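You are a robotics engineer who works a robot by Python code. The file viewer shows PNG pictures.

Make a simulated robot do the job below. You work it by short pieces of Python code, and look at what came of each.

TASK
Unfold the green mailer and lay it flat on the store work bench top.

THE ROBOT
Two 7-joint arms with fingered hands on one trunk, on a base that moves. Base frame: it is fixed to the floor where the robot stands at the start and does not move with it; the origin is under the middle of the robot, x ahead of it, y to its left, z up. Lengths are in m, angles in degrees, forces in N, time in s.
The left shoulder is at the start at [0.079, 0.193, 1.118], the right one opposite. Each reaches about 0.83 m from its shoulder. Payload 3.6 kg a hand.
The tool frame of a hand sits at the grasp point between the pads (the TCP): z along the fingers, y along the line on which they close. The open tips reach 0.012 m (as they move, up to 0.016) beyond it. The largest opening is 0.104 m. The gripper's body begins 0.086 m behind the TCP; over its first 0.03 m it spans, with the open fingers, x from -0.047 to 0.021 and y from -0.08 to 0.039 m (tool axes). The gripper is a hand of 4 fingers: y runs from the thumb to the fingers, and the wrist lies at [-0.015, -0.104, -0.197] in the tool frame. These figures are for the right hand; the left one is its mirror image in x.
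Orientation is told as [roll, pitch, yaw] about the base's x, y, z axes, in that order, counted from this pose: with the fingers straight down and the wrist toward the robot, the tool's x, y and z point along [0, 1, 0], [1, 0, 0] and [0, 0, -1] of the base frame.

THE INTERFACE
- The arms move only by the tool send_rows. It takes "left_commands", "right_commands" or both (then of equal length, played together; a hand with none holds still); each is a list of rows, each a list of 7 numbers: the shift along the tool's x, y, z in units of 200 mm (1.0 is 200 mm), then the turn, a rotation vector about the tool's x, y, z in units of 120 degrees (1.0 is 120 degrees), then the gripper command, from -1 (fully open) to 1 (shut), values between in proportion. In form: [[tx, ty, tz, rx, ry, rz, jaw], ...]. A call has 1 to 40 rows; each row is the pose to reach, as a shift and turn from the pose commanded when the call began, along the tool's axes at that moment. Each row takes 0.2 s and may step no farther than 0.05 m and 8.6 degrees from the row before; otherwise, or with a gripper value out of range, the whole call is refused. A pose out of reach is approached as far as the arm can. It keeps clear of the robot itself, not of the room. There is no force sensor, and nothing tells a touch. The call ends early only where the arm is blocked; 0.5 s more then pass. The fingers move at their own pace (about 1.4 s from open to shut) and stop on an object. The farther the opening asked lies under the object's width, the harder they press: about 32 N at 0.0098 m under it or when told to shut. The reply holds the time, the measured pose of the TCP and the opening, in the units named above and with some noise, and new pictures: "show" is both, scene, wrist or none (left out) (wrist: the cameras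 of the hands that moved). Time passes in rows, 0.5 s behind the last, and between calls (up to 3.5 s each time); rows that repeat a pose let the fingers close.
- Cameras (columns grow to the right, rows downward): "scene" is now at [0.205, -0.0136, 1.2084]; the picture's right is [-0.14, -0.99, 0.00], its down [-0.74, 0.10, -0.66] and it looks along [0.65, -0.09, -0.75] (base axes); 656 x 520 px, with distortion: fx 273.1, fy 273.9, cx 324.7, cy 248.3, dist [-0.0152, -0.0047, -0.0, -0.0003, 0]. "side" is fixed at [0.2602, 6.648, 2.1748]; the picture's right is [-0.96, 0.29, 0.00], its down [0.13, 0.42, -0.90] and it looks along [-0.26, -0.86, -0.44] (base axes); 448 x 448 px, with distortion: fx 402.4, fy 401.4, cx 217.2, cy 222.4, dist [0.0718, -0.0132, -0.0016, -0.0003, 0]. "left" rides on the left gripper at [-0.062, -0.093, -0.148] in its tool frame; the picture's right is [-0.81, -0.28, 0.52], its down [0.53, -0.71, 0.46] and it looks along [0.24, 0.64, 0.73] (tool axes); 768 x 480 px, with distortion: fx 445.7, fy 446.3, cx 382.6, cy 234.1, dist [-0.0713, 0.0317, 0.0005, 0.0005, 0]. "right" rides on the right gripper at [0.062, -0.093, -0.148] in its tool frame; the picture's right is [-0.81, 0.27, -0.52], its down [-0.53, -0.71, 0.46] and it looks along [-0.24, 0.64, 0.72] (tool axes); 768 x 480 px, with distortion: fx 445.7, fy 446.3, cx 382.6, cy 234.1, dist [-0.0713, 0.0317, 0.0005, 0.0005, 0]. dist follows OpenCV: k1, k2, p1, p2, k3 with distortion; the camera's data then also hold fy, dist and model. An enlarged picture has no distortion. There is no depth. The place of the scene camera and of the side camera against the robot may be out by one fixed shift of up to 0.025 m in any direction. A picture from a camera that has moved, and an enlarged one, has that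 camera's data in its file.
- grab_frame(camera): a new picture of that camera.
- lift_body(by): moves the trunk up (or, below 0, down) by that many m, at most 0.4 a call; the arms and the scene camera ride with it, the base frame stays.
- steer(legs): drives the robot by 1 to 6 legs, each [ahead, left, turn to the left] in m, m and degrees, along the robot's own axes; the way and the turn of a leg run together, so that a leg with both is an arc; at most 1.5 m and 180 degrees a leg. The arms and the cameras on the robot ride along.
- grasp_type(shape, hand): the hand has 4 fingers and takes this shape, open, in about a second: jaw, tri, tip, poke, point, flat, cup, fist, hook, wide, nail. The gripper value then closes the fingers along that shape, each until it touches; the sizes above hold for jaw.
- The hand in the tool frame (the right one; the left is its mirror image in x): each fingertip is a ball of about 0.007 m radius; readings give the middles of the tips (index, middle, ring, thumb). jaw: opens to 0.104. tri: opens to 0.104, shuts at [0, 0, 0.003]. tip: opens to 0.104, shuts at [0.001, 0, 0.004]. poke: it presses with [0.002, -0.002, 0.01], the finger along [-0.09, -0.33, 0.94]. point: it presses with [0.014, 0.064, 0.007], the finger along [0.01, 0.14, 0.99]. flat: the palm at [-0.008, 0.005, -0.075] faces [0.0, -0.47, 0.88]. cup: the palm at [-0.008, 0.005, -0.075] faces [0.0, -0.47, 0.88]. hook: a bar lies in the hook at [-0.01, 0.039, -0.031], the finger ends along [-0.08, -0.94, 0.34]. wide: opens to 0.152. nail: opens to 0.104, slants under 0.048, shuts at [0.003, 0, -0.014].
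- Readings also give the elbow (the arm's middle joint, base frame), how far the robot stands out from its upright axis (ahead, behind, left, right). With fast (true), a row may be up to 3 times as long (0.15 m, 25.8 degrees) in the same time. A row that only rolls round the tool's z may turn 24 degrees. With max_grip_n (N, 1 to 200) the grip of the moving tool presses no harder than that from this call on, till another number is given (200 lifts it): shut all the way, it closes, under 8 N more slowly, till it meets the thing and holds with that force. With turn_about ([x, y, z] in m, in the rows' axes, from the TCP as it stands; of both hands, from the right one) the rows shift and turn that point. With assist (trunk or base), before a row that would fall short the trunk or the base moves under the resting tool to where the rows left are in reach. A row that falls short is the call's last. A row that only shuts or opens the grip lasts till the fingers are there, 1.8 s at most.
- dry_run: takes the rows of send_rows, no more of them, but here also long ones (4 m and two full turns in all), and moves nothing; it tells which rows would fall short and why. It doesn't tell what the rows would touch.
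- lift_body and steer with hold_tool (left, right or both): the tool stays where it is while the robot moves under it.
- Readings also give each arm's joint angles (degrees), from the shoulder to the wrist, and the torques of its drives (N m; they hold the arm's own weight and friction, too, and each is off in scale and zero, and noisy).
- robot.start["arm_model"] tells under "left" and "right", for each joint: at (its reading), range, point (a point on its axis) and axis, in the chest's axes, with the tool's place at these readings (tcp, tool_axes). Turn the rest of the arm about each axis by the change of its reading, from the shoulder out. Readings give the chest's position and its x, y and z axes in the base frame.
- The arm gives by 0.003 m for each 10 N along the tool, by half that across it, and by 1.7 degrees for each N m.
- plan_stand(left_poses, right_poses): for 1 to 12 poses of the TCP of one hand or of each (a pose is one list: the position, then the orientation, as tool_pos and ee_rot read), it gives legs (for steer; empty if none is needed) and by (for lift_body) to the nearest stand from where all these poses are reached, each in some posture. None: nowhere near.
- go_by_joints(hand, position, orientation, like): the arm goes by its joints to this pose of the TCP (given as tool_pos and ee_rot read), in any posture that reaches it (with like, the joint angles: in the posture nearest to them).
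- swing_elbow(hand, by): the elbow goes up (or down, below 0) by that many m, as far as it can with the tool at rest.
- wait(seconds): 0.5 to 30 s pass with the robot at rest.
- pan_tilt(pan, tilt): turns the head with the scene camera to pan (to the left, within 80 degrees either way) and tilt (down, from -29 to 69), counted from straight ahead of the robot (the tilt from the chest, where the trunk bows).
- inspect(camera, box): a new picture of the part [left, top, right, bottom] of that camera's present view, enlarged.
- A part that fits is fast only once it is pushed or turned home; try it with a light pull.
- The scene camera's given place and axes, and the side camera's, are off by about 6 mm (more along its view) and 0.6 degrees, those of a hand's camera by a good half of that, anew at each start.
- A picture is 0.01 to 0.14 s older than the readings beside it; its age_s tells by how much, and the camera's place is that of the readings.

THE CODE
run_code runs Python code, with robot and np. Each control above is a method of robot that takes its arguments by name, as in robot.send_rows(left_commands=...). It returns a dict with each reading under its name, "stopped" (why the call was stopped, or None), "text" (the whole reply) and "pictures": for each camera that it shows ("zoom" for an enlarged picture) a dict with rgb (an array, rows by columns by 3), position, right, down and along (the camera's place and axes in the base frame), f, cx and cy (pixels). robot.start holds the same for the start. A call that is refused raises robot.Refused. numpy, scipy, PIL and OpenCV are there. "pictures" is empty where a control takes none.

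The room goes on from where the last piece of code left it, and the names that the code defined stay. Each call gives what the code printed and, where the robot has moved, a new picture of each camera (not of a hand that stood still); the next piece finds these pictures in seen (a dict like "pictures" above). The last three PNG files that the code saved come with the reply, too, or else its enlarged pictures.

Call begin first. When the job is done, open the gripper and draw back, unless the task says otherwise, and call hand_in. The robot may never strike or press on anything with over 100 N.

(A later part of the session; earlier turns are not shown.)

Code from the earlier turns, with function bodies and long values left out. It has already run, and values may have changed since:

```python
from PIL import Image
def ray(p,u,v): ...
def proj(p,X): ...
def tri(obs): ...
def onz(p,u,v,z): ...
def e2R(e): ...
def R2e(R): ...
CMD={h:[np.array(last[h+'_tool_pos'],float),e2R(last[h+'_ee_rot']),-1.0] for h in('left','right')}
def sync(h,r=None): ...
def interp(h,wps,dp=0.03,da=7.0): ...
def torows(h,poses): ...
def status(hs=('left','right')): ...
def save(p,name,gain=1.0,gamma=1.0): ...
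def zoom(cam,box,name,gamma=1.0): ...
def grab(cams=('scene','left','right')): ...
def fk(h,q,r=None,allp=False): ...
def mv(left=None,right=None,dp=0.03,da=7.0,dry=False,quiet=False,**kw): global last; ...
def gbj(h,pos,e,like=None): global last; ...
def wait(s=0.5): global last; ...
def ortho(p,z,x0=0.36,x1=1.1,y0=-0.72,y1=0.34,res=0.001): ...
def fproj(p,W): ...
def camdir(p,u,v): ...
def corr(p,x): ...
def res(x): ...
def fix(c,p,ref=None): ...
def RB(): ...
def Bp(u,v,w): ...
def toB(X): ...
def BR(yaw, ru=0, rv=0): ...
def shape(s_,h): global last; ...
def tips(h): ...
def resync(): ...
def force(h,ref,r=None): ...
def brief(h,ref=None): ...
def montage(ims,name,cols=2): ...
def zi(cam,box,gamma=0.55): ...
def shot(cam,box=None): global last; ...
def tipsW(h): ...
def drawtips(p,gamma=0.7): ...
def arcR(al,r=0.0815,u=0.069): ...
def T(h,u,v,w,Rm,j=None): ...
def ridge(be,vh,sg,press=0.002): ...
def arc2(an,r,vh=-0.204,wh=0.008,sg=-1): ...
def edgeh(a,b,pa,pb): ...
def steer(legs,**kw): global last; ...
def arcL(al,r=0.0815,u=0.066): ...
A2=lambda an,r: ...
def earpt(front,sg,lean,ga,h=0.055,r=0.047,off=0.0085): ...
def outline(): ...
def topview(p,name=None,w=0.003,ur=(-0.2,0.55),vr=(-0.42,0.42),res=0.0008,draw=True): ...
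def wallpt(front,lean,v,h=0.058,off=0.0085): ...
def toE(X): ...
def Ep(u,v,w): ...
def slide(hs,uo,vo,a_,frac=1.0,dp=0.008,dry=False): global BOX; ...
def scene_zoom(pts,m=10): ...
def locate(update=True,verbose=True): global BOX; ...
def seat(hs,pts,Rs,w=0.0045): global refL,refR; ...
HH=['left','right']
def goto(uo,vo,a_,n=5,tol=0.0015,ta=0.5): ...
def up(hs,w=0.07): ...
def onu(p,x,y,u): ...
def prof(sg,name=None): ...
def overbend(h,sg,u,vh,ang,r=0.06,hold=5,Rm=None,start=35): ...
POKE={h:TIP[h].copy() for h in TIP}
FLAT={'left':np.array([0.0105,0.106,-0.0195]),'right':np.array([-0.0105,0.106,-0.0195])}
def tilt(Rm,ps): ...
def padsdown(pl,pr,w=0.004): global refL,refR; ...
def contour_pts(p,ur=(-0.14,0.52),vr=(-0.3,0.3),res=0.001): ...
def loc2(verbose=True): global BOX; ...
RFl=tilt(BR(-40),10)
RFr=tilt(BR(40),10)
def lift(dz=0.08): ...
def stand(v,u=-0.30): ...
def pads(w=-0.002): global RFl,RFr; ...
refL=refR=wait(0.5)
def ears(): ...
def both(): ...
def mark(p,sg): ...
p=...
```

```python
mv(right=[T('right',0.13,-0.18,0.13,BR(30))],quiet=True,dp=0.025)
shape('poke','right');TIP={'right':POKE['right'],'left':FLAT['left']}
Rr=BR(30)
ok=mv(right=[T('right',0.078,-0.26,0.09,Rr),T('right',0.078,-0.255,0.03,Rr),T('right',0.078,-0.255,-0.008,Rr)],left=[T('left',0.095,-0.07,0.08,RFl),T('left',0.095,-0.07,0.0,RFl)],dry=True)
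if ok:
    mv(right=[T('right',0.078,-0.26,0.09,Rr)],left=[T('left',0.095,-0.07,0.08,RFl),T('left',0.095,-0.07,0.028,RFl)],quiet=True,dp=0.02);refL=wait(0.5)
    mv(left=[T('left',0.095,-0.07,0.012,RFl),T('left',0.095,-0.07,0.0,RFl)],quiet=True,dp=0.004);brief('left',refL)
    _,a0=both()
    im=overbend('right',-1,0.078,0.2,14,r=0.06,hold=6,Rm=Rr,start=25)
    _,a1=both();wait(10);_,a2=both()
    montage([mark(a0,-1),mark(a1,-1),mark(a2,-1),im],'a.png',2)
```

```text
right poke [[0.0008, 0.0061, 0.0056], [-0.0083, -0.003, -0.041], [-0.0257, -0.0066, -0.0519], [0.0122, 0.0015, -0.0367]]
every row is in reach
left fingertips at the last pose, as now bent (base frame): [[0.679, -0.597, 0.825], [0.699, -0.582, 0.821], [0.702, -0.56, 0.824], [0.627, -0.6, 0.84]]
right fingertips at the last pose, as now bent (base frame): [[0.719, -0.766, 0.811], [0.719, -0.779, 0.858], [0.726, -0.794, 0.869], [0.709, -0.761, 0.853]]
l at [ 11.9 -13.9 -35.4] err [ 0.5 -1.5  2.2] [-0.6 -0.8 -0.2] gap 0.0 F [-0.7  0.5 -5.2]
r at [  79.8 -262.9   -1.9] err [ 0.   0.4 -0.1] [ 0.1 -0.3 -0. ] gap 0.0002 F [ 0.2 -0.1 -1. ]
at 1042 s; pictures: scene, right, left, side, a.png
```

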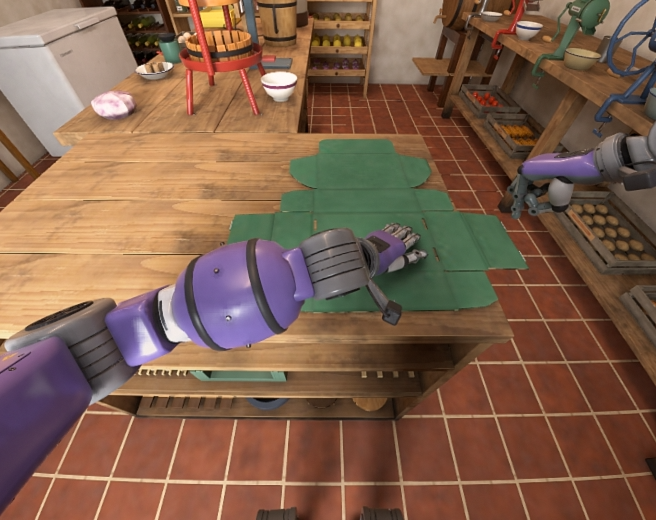

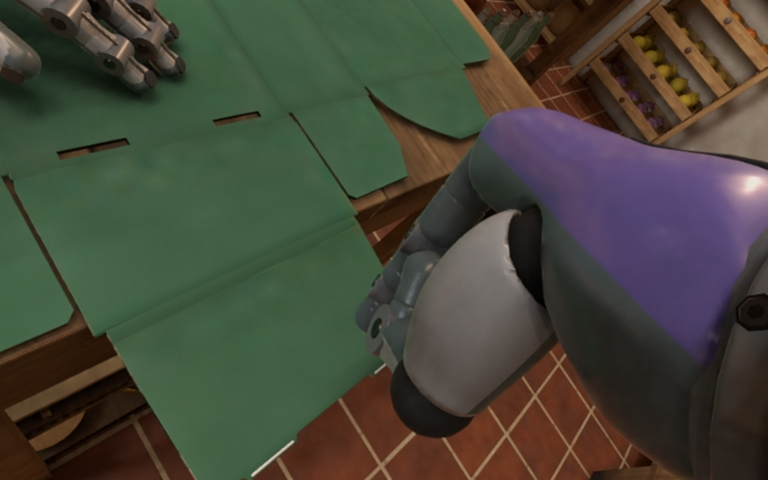

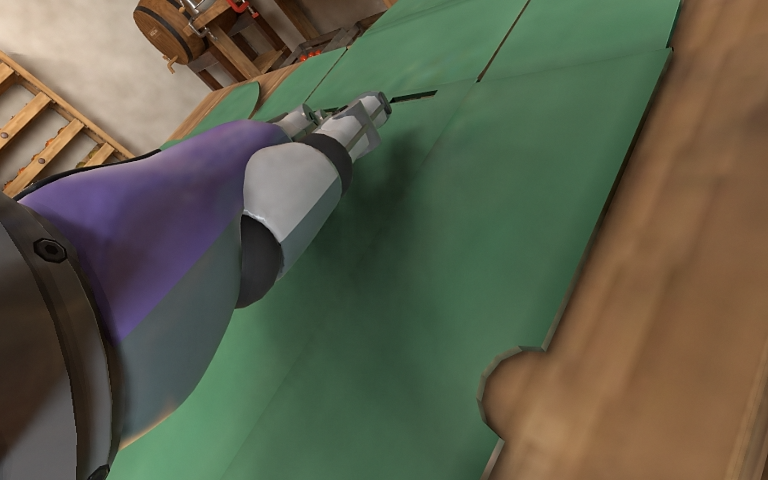

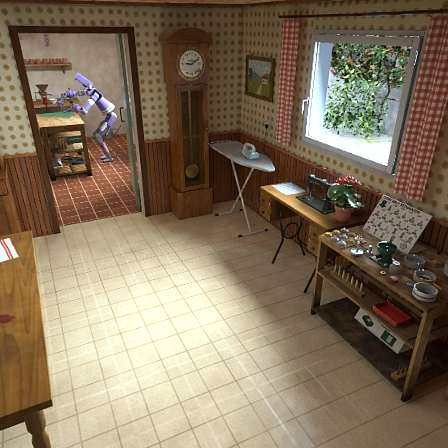

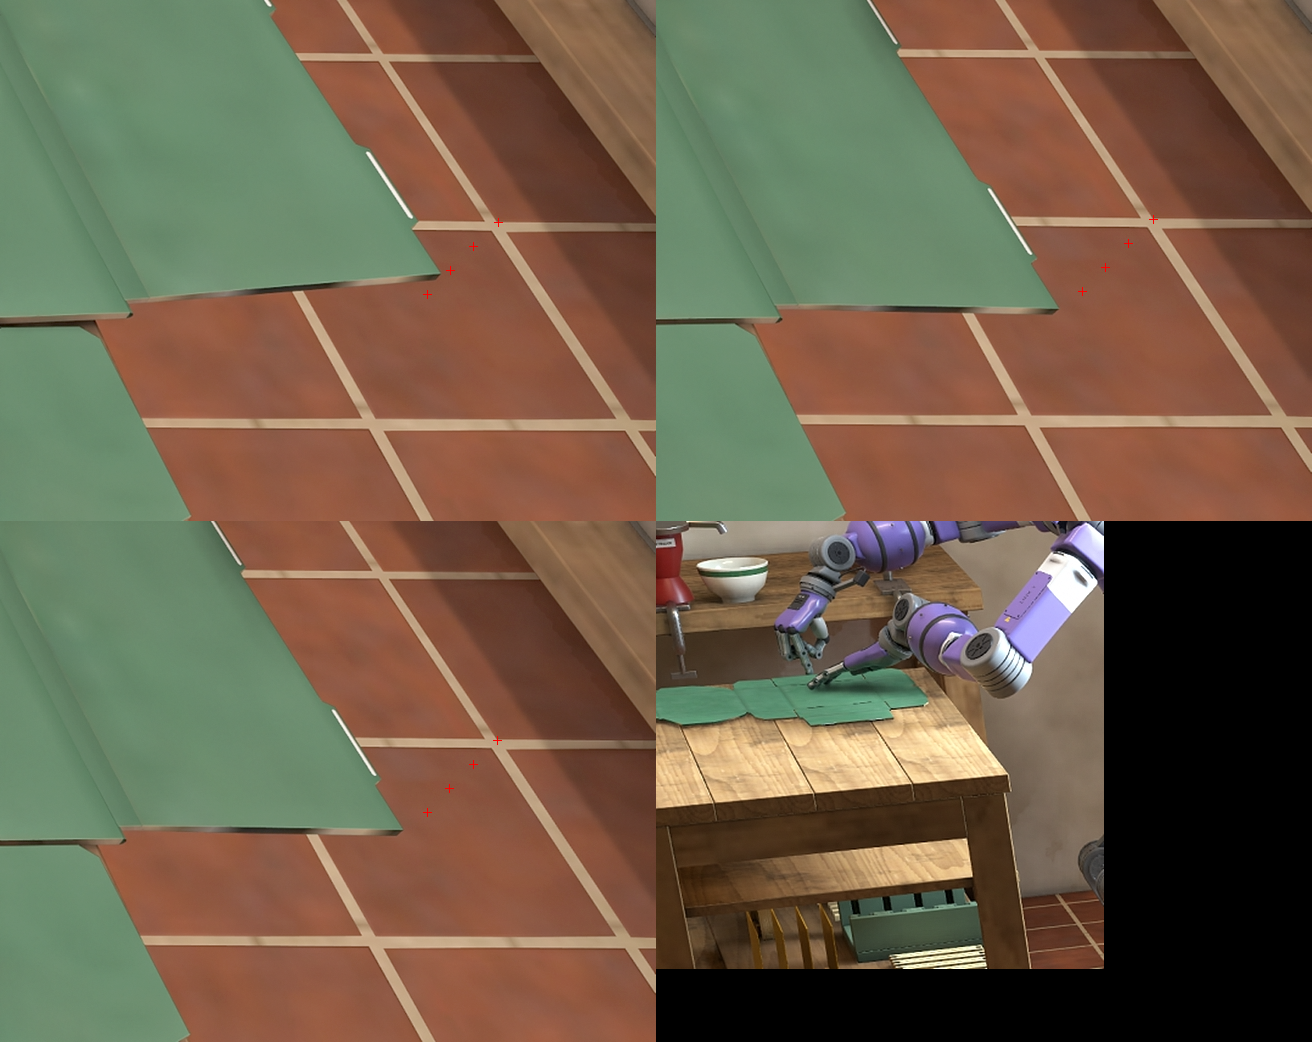

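```python
mv(right=[T('right',0.10,-0.20,0.13,Rr)],left=[(CMD['left'][0]+[0,0,0.012],None),(CMD['left'][0]+[0,0,0.08],None)],quiet=True,dp=0.02)
mv(left=[T('left',0.135,0.06,0.10,RFl)],quiet=True,dp=0.025)
shape('flat','right');TIP=dict(FLAT)
mv(right=[T('right',0.135,-0.06,0.10,RFr)],quiet=True,dp=0.025)
locate();pads()
if slide(HH,0.112,-0.575,9.3,dry=True):
    slide(HH,0.112,-0.575,9.3,dp=0.005)
    for h in HH: brief(h,refL)
    lift(0.012);lift(0.08);locate()
    a,b=both();montage([mark(a,1),mark(b,-1)],'a.png',2)
```

```text
right flat [[0.0099, 0.0944, -0.0222], [-0.0108, 0.103, -0.0156], [-0.0317, 0.0889, -0.0149], [0.0445, 0.0537, -0.0459]]
4 slots; shift [ 1.2 -0.1] turn -0.03 res 1.5 -> bench [ 0.1098 -0.8055] 9.69
l at [ 52.8 115.7 -35.8] err [ 1.9 -1.2  3.8] [-0.6 -1.  -0.1] gap 0.0955 F [-0.7 -0.4 -5.6]
[[115.0, 50.0, 7.0], [139.0, 58.0, 7.0], [144.0, 82.0, 7.0], [62.0, 54.0, 21.0]]
r at [  52.  -116.6  -35.1] err [1.1 0.3 4.5] [ 0.8 -1.1 -0. ] gap 0.0002 F [ 1.4  2.6 -9. ]
[[114.0, -51.0, 7.0], [137.0, -60.0, 8.0], [143.0, -83.0, 9.0], [61.0, -55.0, 22.0]]
every row is in reach
left fingertips at the last pose, as now bent (base frame): [[0.666, -0.233, 0.823], [0.689, -0.221, 0.822], [0.69, -0.196, 0.823], [0.615, -0.237, 0.838]]
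right fingertips at the last pose, as now bent (base frame): [[0.683, -0.332, 0.822], [0.708, -0.338, 0.823], [0.718, -0.36, 0.824], [0.633, -0.345, 0.838]]
l at [ 51.  112.  -34.3] err [ 0.1 -4.9  5.3] [-0.7 -1.6 -0.7] gap 0.0 F [-7.1  9.4 -1.7]
r at [  51.5 -118.6  -34.8] err [ 0.6 -1.7  4.8] [ 1.2 -1.2 -0.2] gap 0.0958 F [-1.2  3.  -7.3]
4 slots; shift [-7.8 -9.3] turn -1.57 res 1.3 -> bench [ 0.1043 -0.5844] 7.73
at 1064 s; pictures: scene, right, left, side, a.png
```

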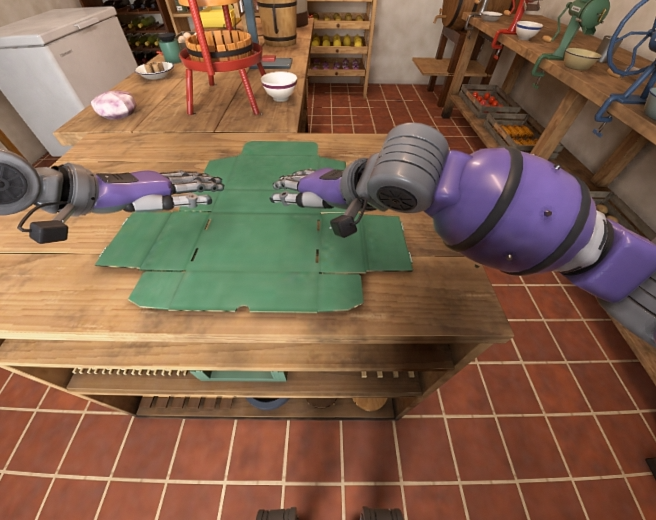

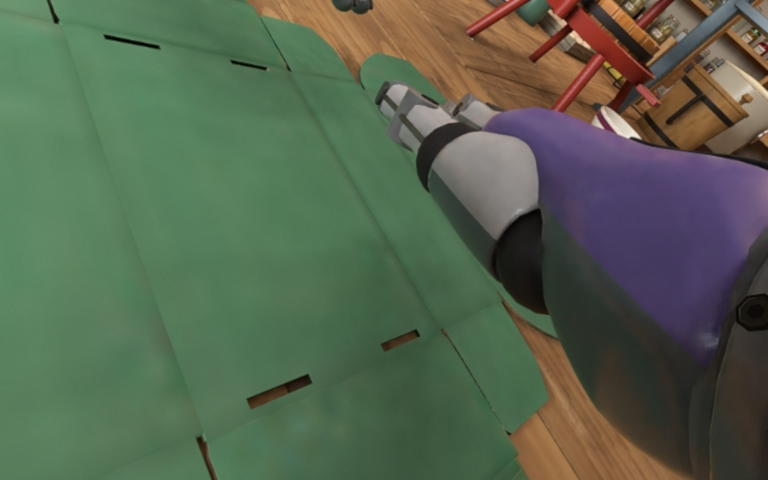

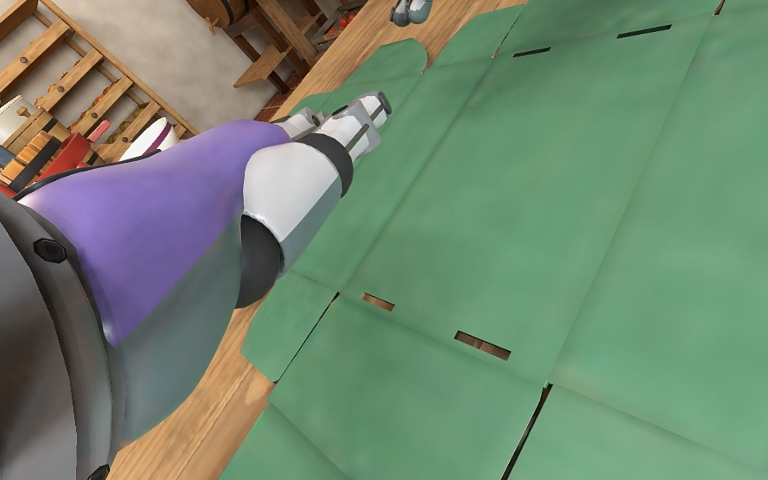

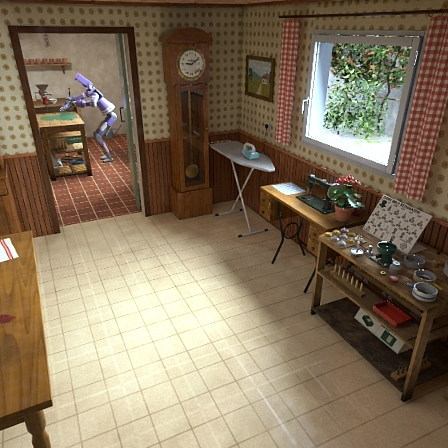

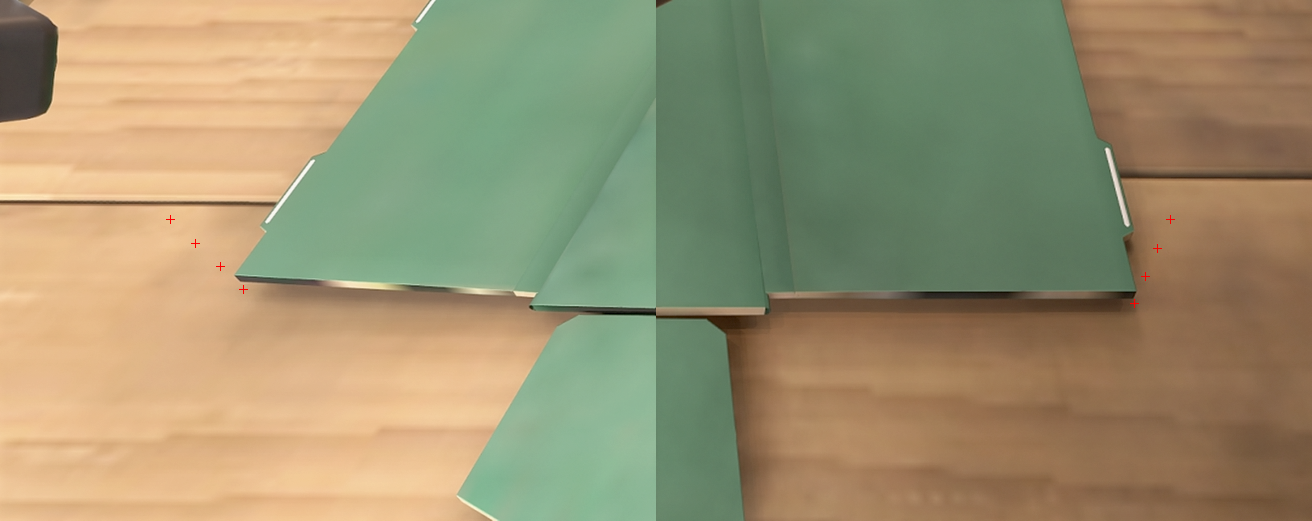

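```python
mv(left=[T('left',0.135,-0.05,0.16,RFl)],right=[T('right',0.135,-0.20,0.16,RFr)],quiet=True,dp=0.025)
stand(-0.58,-0.52)
wp=dict(left=[T('left',0.0,0.36,0.13,tilt(BR(-30),10))],right=[T('right',0.0,-0.36,0.13,tilt(BR(30),10))])
if mv(**wp,dry=True):
    mv(**wp,quiet=True,dp=0.025)
    shape('jaw','left');shape('jaw','right')
    mv(left=[(None,None,-1.0)] if False else [(CMD['left'][0],CMD['left'][1],-1.0)],right=[(CMD['right'][0],CMD['right'][1],-1.0)])
    wait(30);wait(30);locate()
    a,b=both();montage([mark(a,1),mark(b,-1)],'a.png',2)
    p=scene_zoom([Bp(u,v,0) for u in(-0.13,0.52) for v in(-0.33,0.33)]);topview(p,'top.png',draw=False,ur=(-0.14,0.54),vr=(-0.42,0.42))
    Image.fromarray(zi('side',[36,105,90,140],1)).resize((1100,1100),Image.BICUBIC).save('c.png')
```

```text
None [-0.0609, -0.392, 8.8] [0.629, 0.273, 0.523, 0.519]
every row is in reach
left fingertips at the last pose, as now bent (base frame): [[0.49, 0.029, 0.953], [0.508, 0.045, 0.95], [0.509, 0.07, 0.953], [0.439, 0.018, 0.968]]
right fingertips at the last pose, as now bent (base frame): [[0.584, -0.657, 0.955], [0.606, -0.669, 0.951], [0.613, -0.692, 0.954], [0.532, -0.66, 0.97]]
left jaw [[-0.0062, 0.0595, 0.0023], [0.0115, 0.0601, 0.0035], [0.0285, 0.0654, -0.0017], [-0.0096, -0.0532, 0.0041]]
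right jaw [[0.0058, 0.0602, 0.0022], [-0.0108, 0.0626, 0.0029], [-0.0277, 0.0622, -0.0007], [0.0109, -0.052, 0.0043]]
left pos [0.4095, 0.0736, 0.9112] rot [-0.1, -10.2, -22.4] gap 0.0965 err mm [-1.2 -0.8 -2.2] deg [-0.2 -0.1 -0.1] 
   q [79.7, 81.4, -48.5, 94.2, 104.8, -47.1, -28.5] tq [9.8, 7.83, 7.78, 0.66, 0.32, 0.79, -0.01] elbow [-0.0019, 0.1198, 1.0874]
right pos [0.5211, -0.7204, 0.914] rot [0.2, -10.1, 37.6] gap 0.104 err mm [2.4 0.7 0.6] deg [ 0.2  0.  -0.1] 
   q [78.1, 85.2, -48.7, 93.8, 109.0, -45.6, -30.9] tq [9.6, 13.71, 8.98, -0.4, 0.41, 0.36, 0.12] elbow [0.1382, -0.8698, 1.1015]
4 slots; shift [1.3 0.4] turn 0.16 res 1.6 -> bench [ 0.1056 -0.584 ] 7.89
at 1137 s; pictures: scene, right, left, side, a.png, top.png, c.png
```

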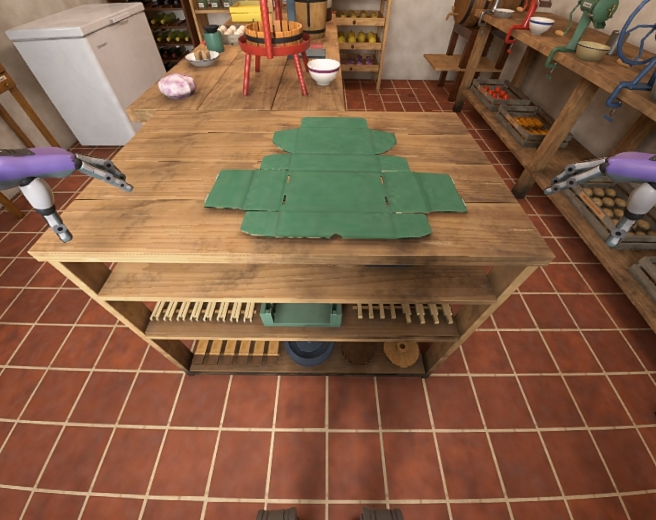

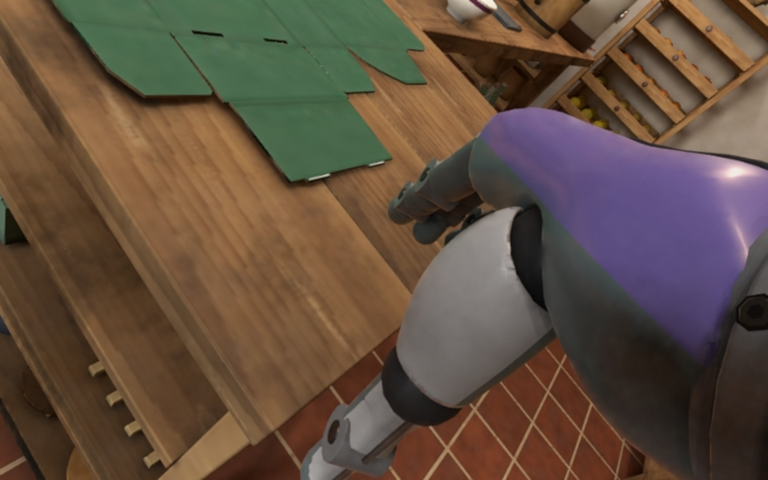

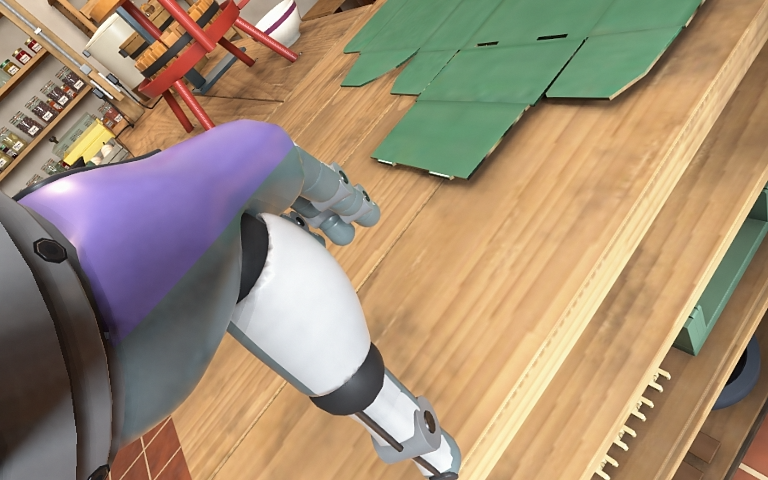

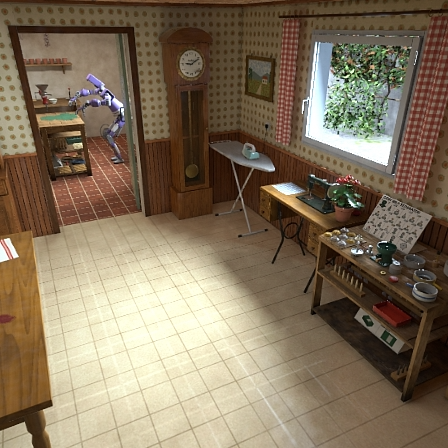

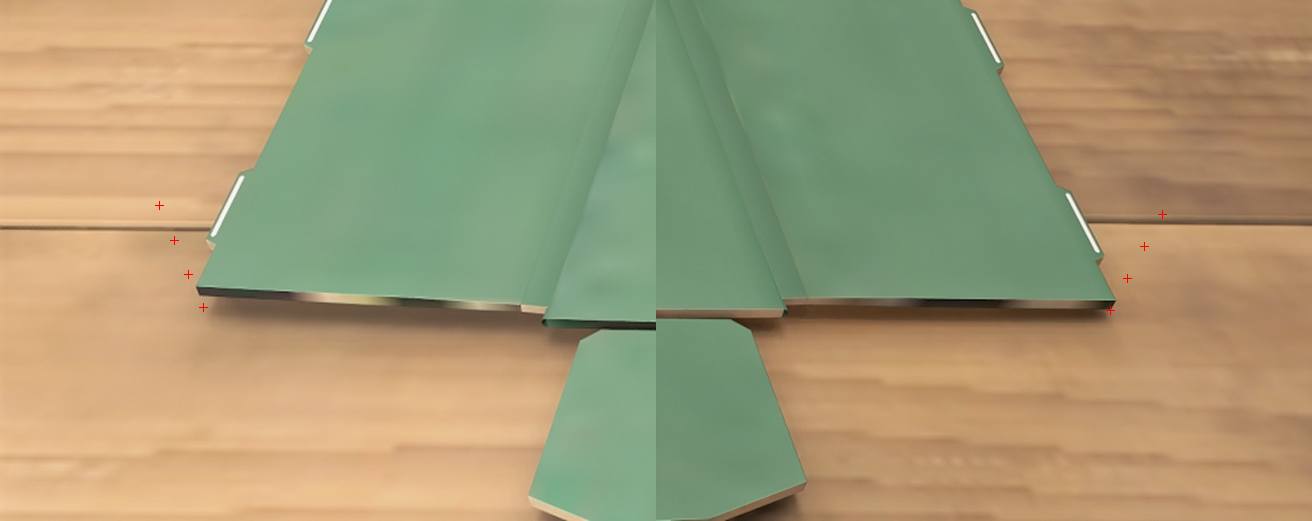

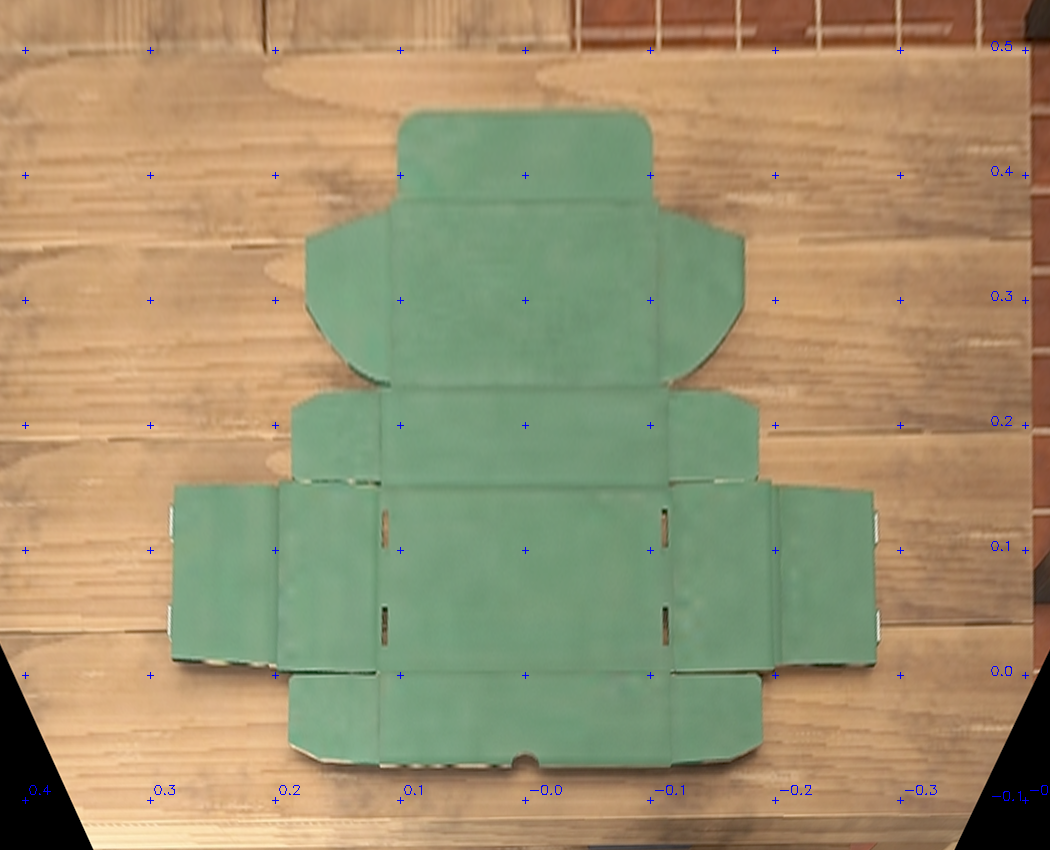

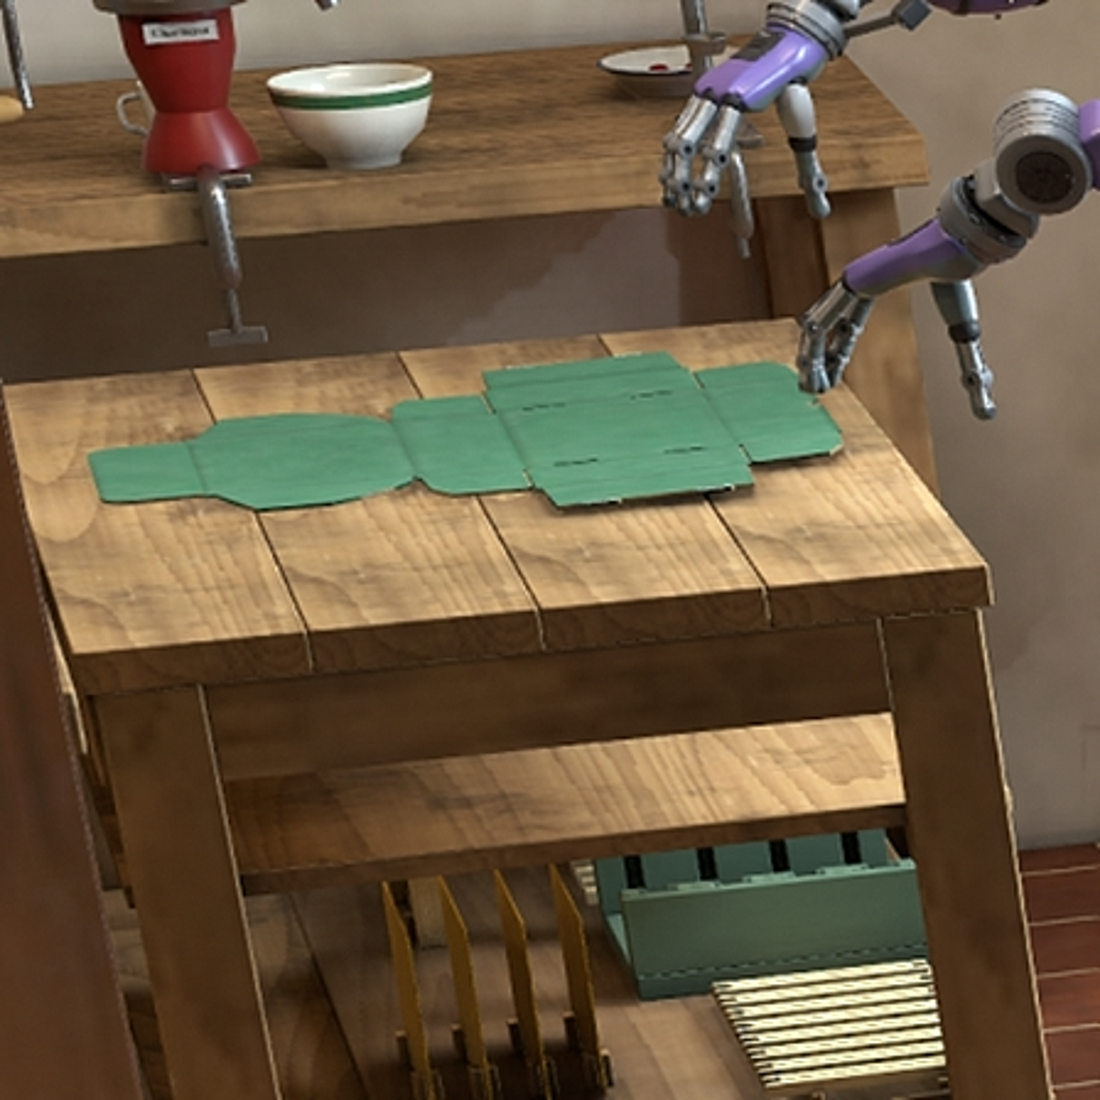

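```python
wp={h:[(CMD[h][0]+[0,0,0.06],None,-1.0)] for h in HH}
if mv(**wp,dry=True): mv(**wp,dp=0.02)
wait(2);locate()
```

```text
every row is in reach
left fingertips at the last pose, as now bent (base frame): [[0.463, 0.046, 0.979], [0.469, 0.062, 0.978], [0.475, 0.078, 0.982], [0.357, 0.096, 0.96]]
right fingertips at the last pose, as now bent (base frame): [[0.562, -0.682, 0.981], [0.573, -0.695, 0.98], [0.583, -0.707, 0.984], [0.474, -0.757, 0.961]]
left pos [0.4095, 0.0754, 0.9707] rot [-0.1, -10.2, -22.3] gap 0.0965 err mm [-1.2  1.  -2.7] deg [-0.2 -0.1 -0. ] 
   q [86.6, 81.0, -46.1, 93.9, 103.7, -56.0, -24.7] tq [9.39, 6.49, 7.54, 0.38, 0.26, 0.7, -0.03] elbow [0.0046, 0.1227, 1.1008]
right pos [0.5189, -0.7232, 0.9726] rot [0.2, -10.1, 37.6] gap 0.104 err mm [ 0.2 -2.1 -0.8] deg [ 0.2  0.  -0.1] 
   q [83.2, 84.9, -44.0, 93.5, 106.9, -54.8, -26.6] tq [9.44, 11.73, 8.94, -0.51, 0.5, 0.46, 0.03] elbow [0.1383, -0.8713, 1.1085]
4 slots; shift [0.1 0. ] turn 0.0 res 1.5 -> bench [ 0.1057 -0.584 ] 7.89
at 1143 s; pictures: scene, right, left, side, 1281_zoom.png
```

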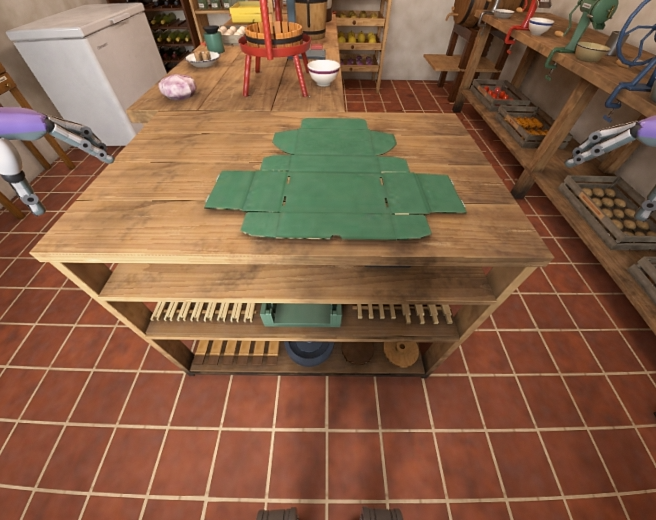

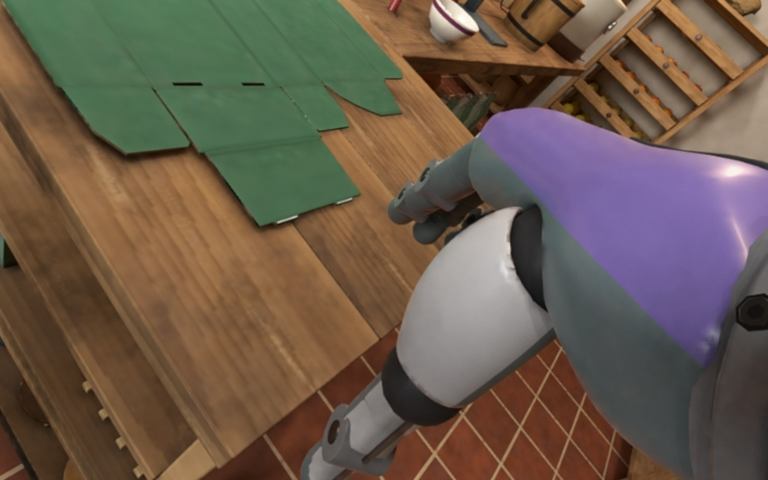

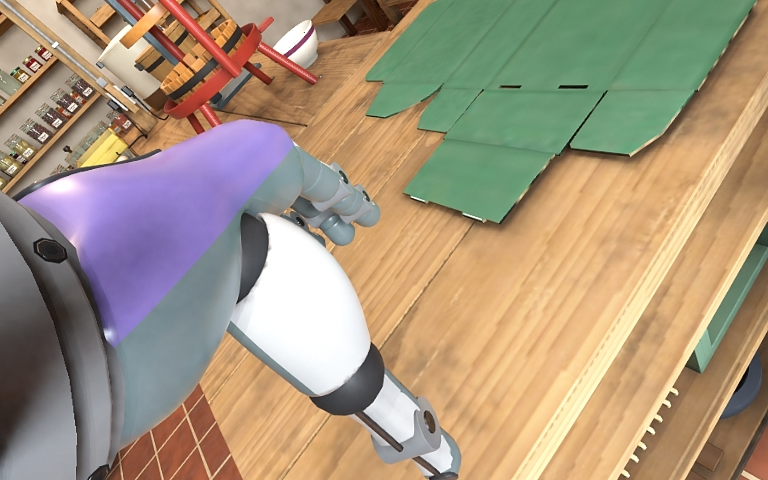

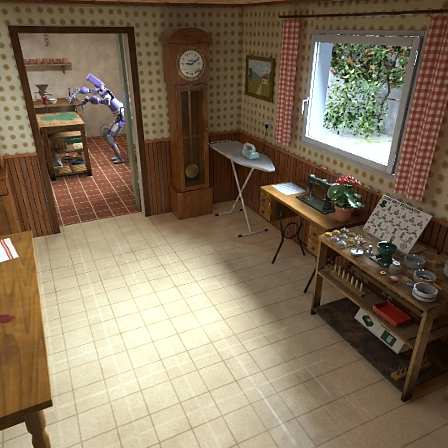

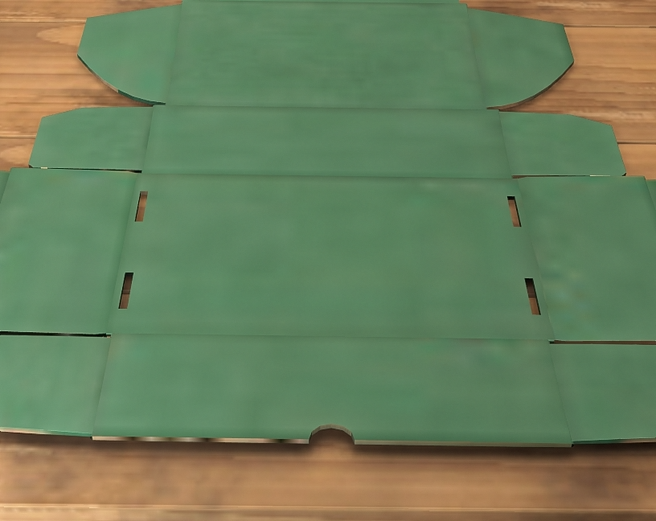

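Request:
hand_in()

```text
Handed in.
```

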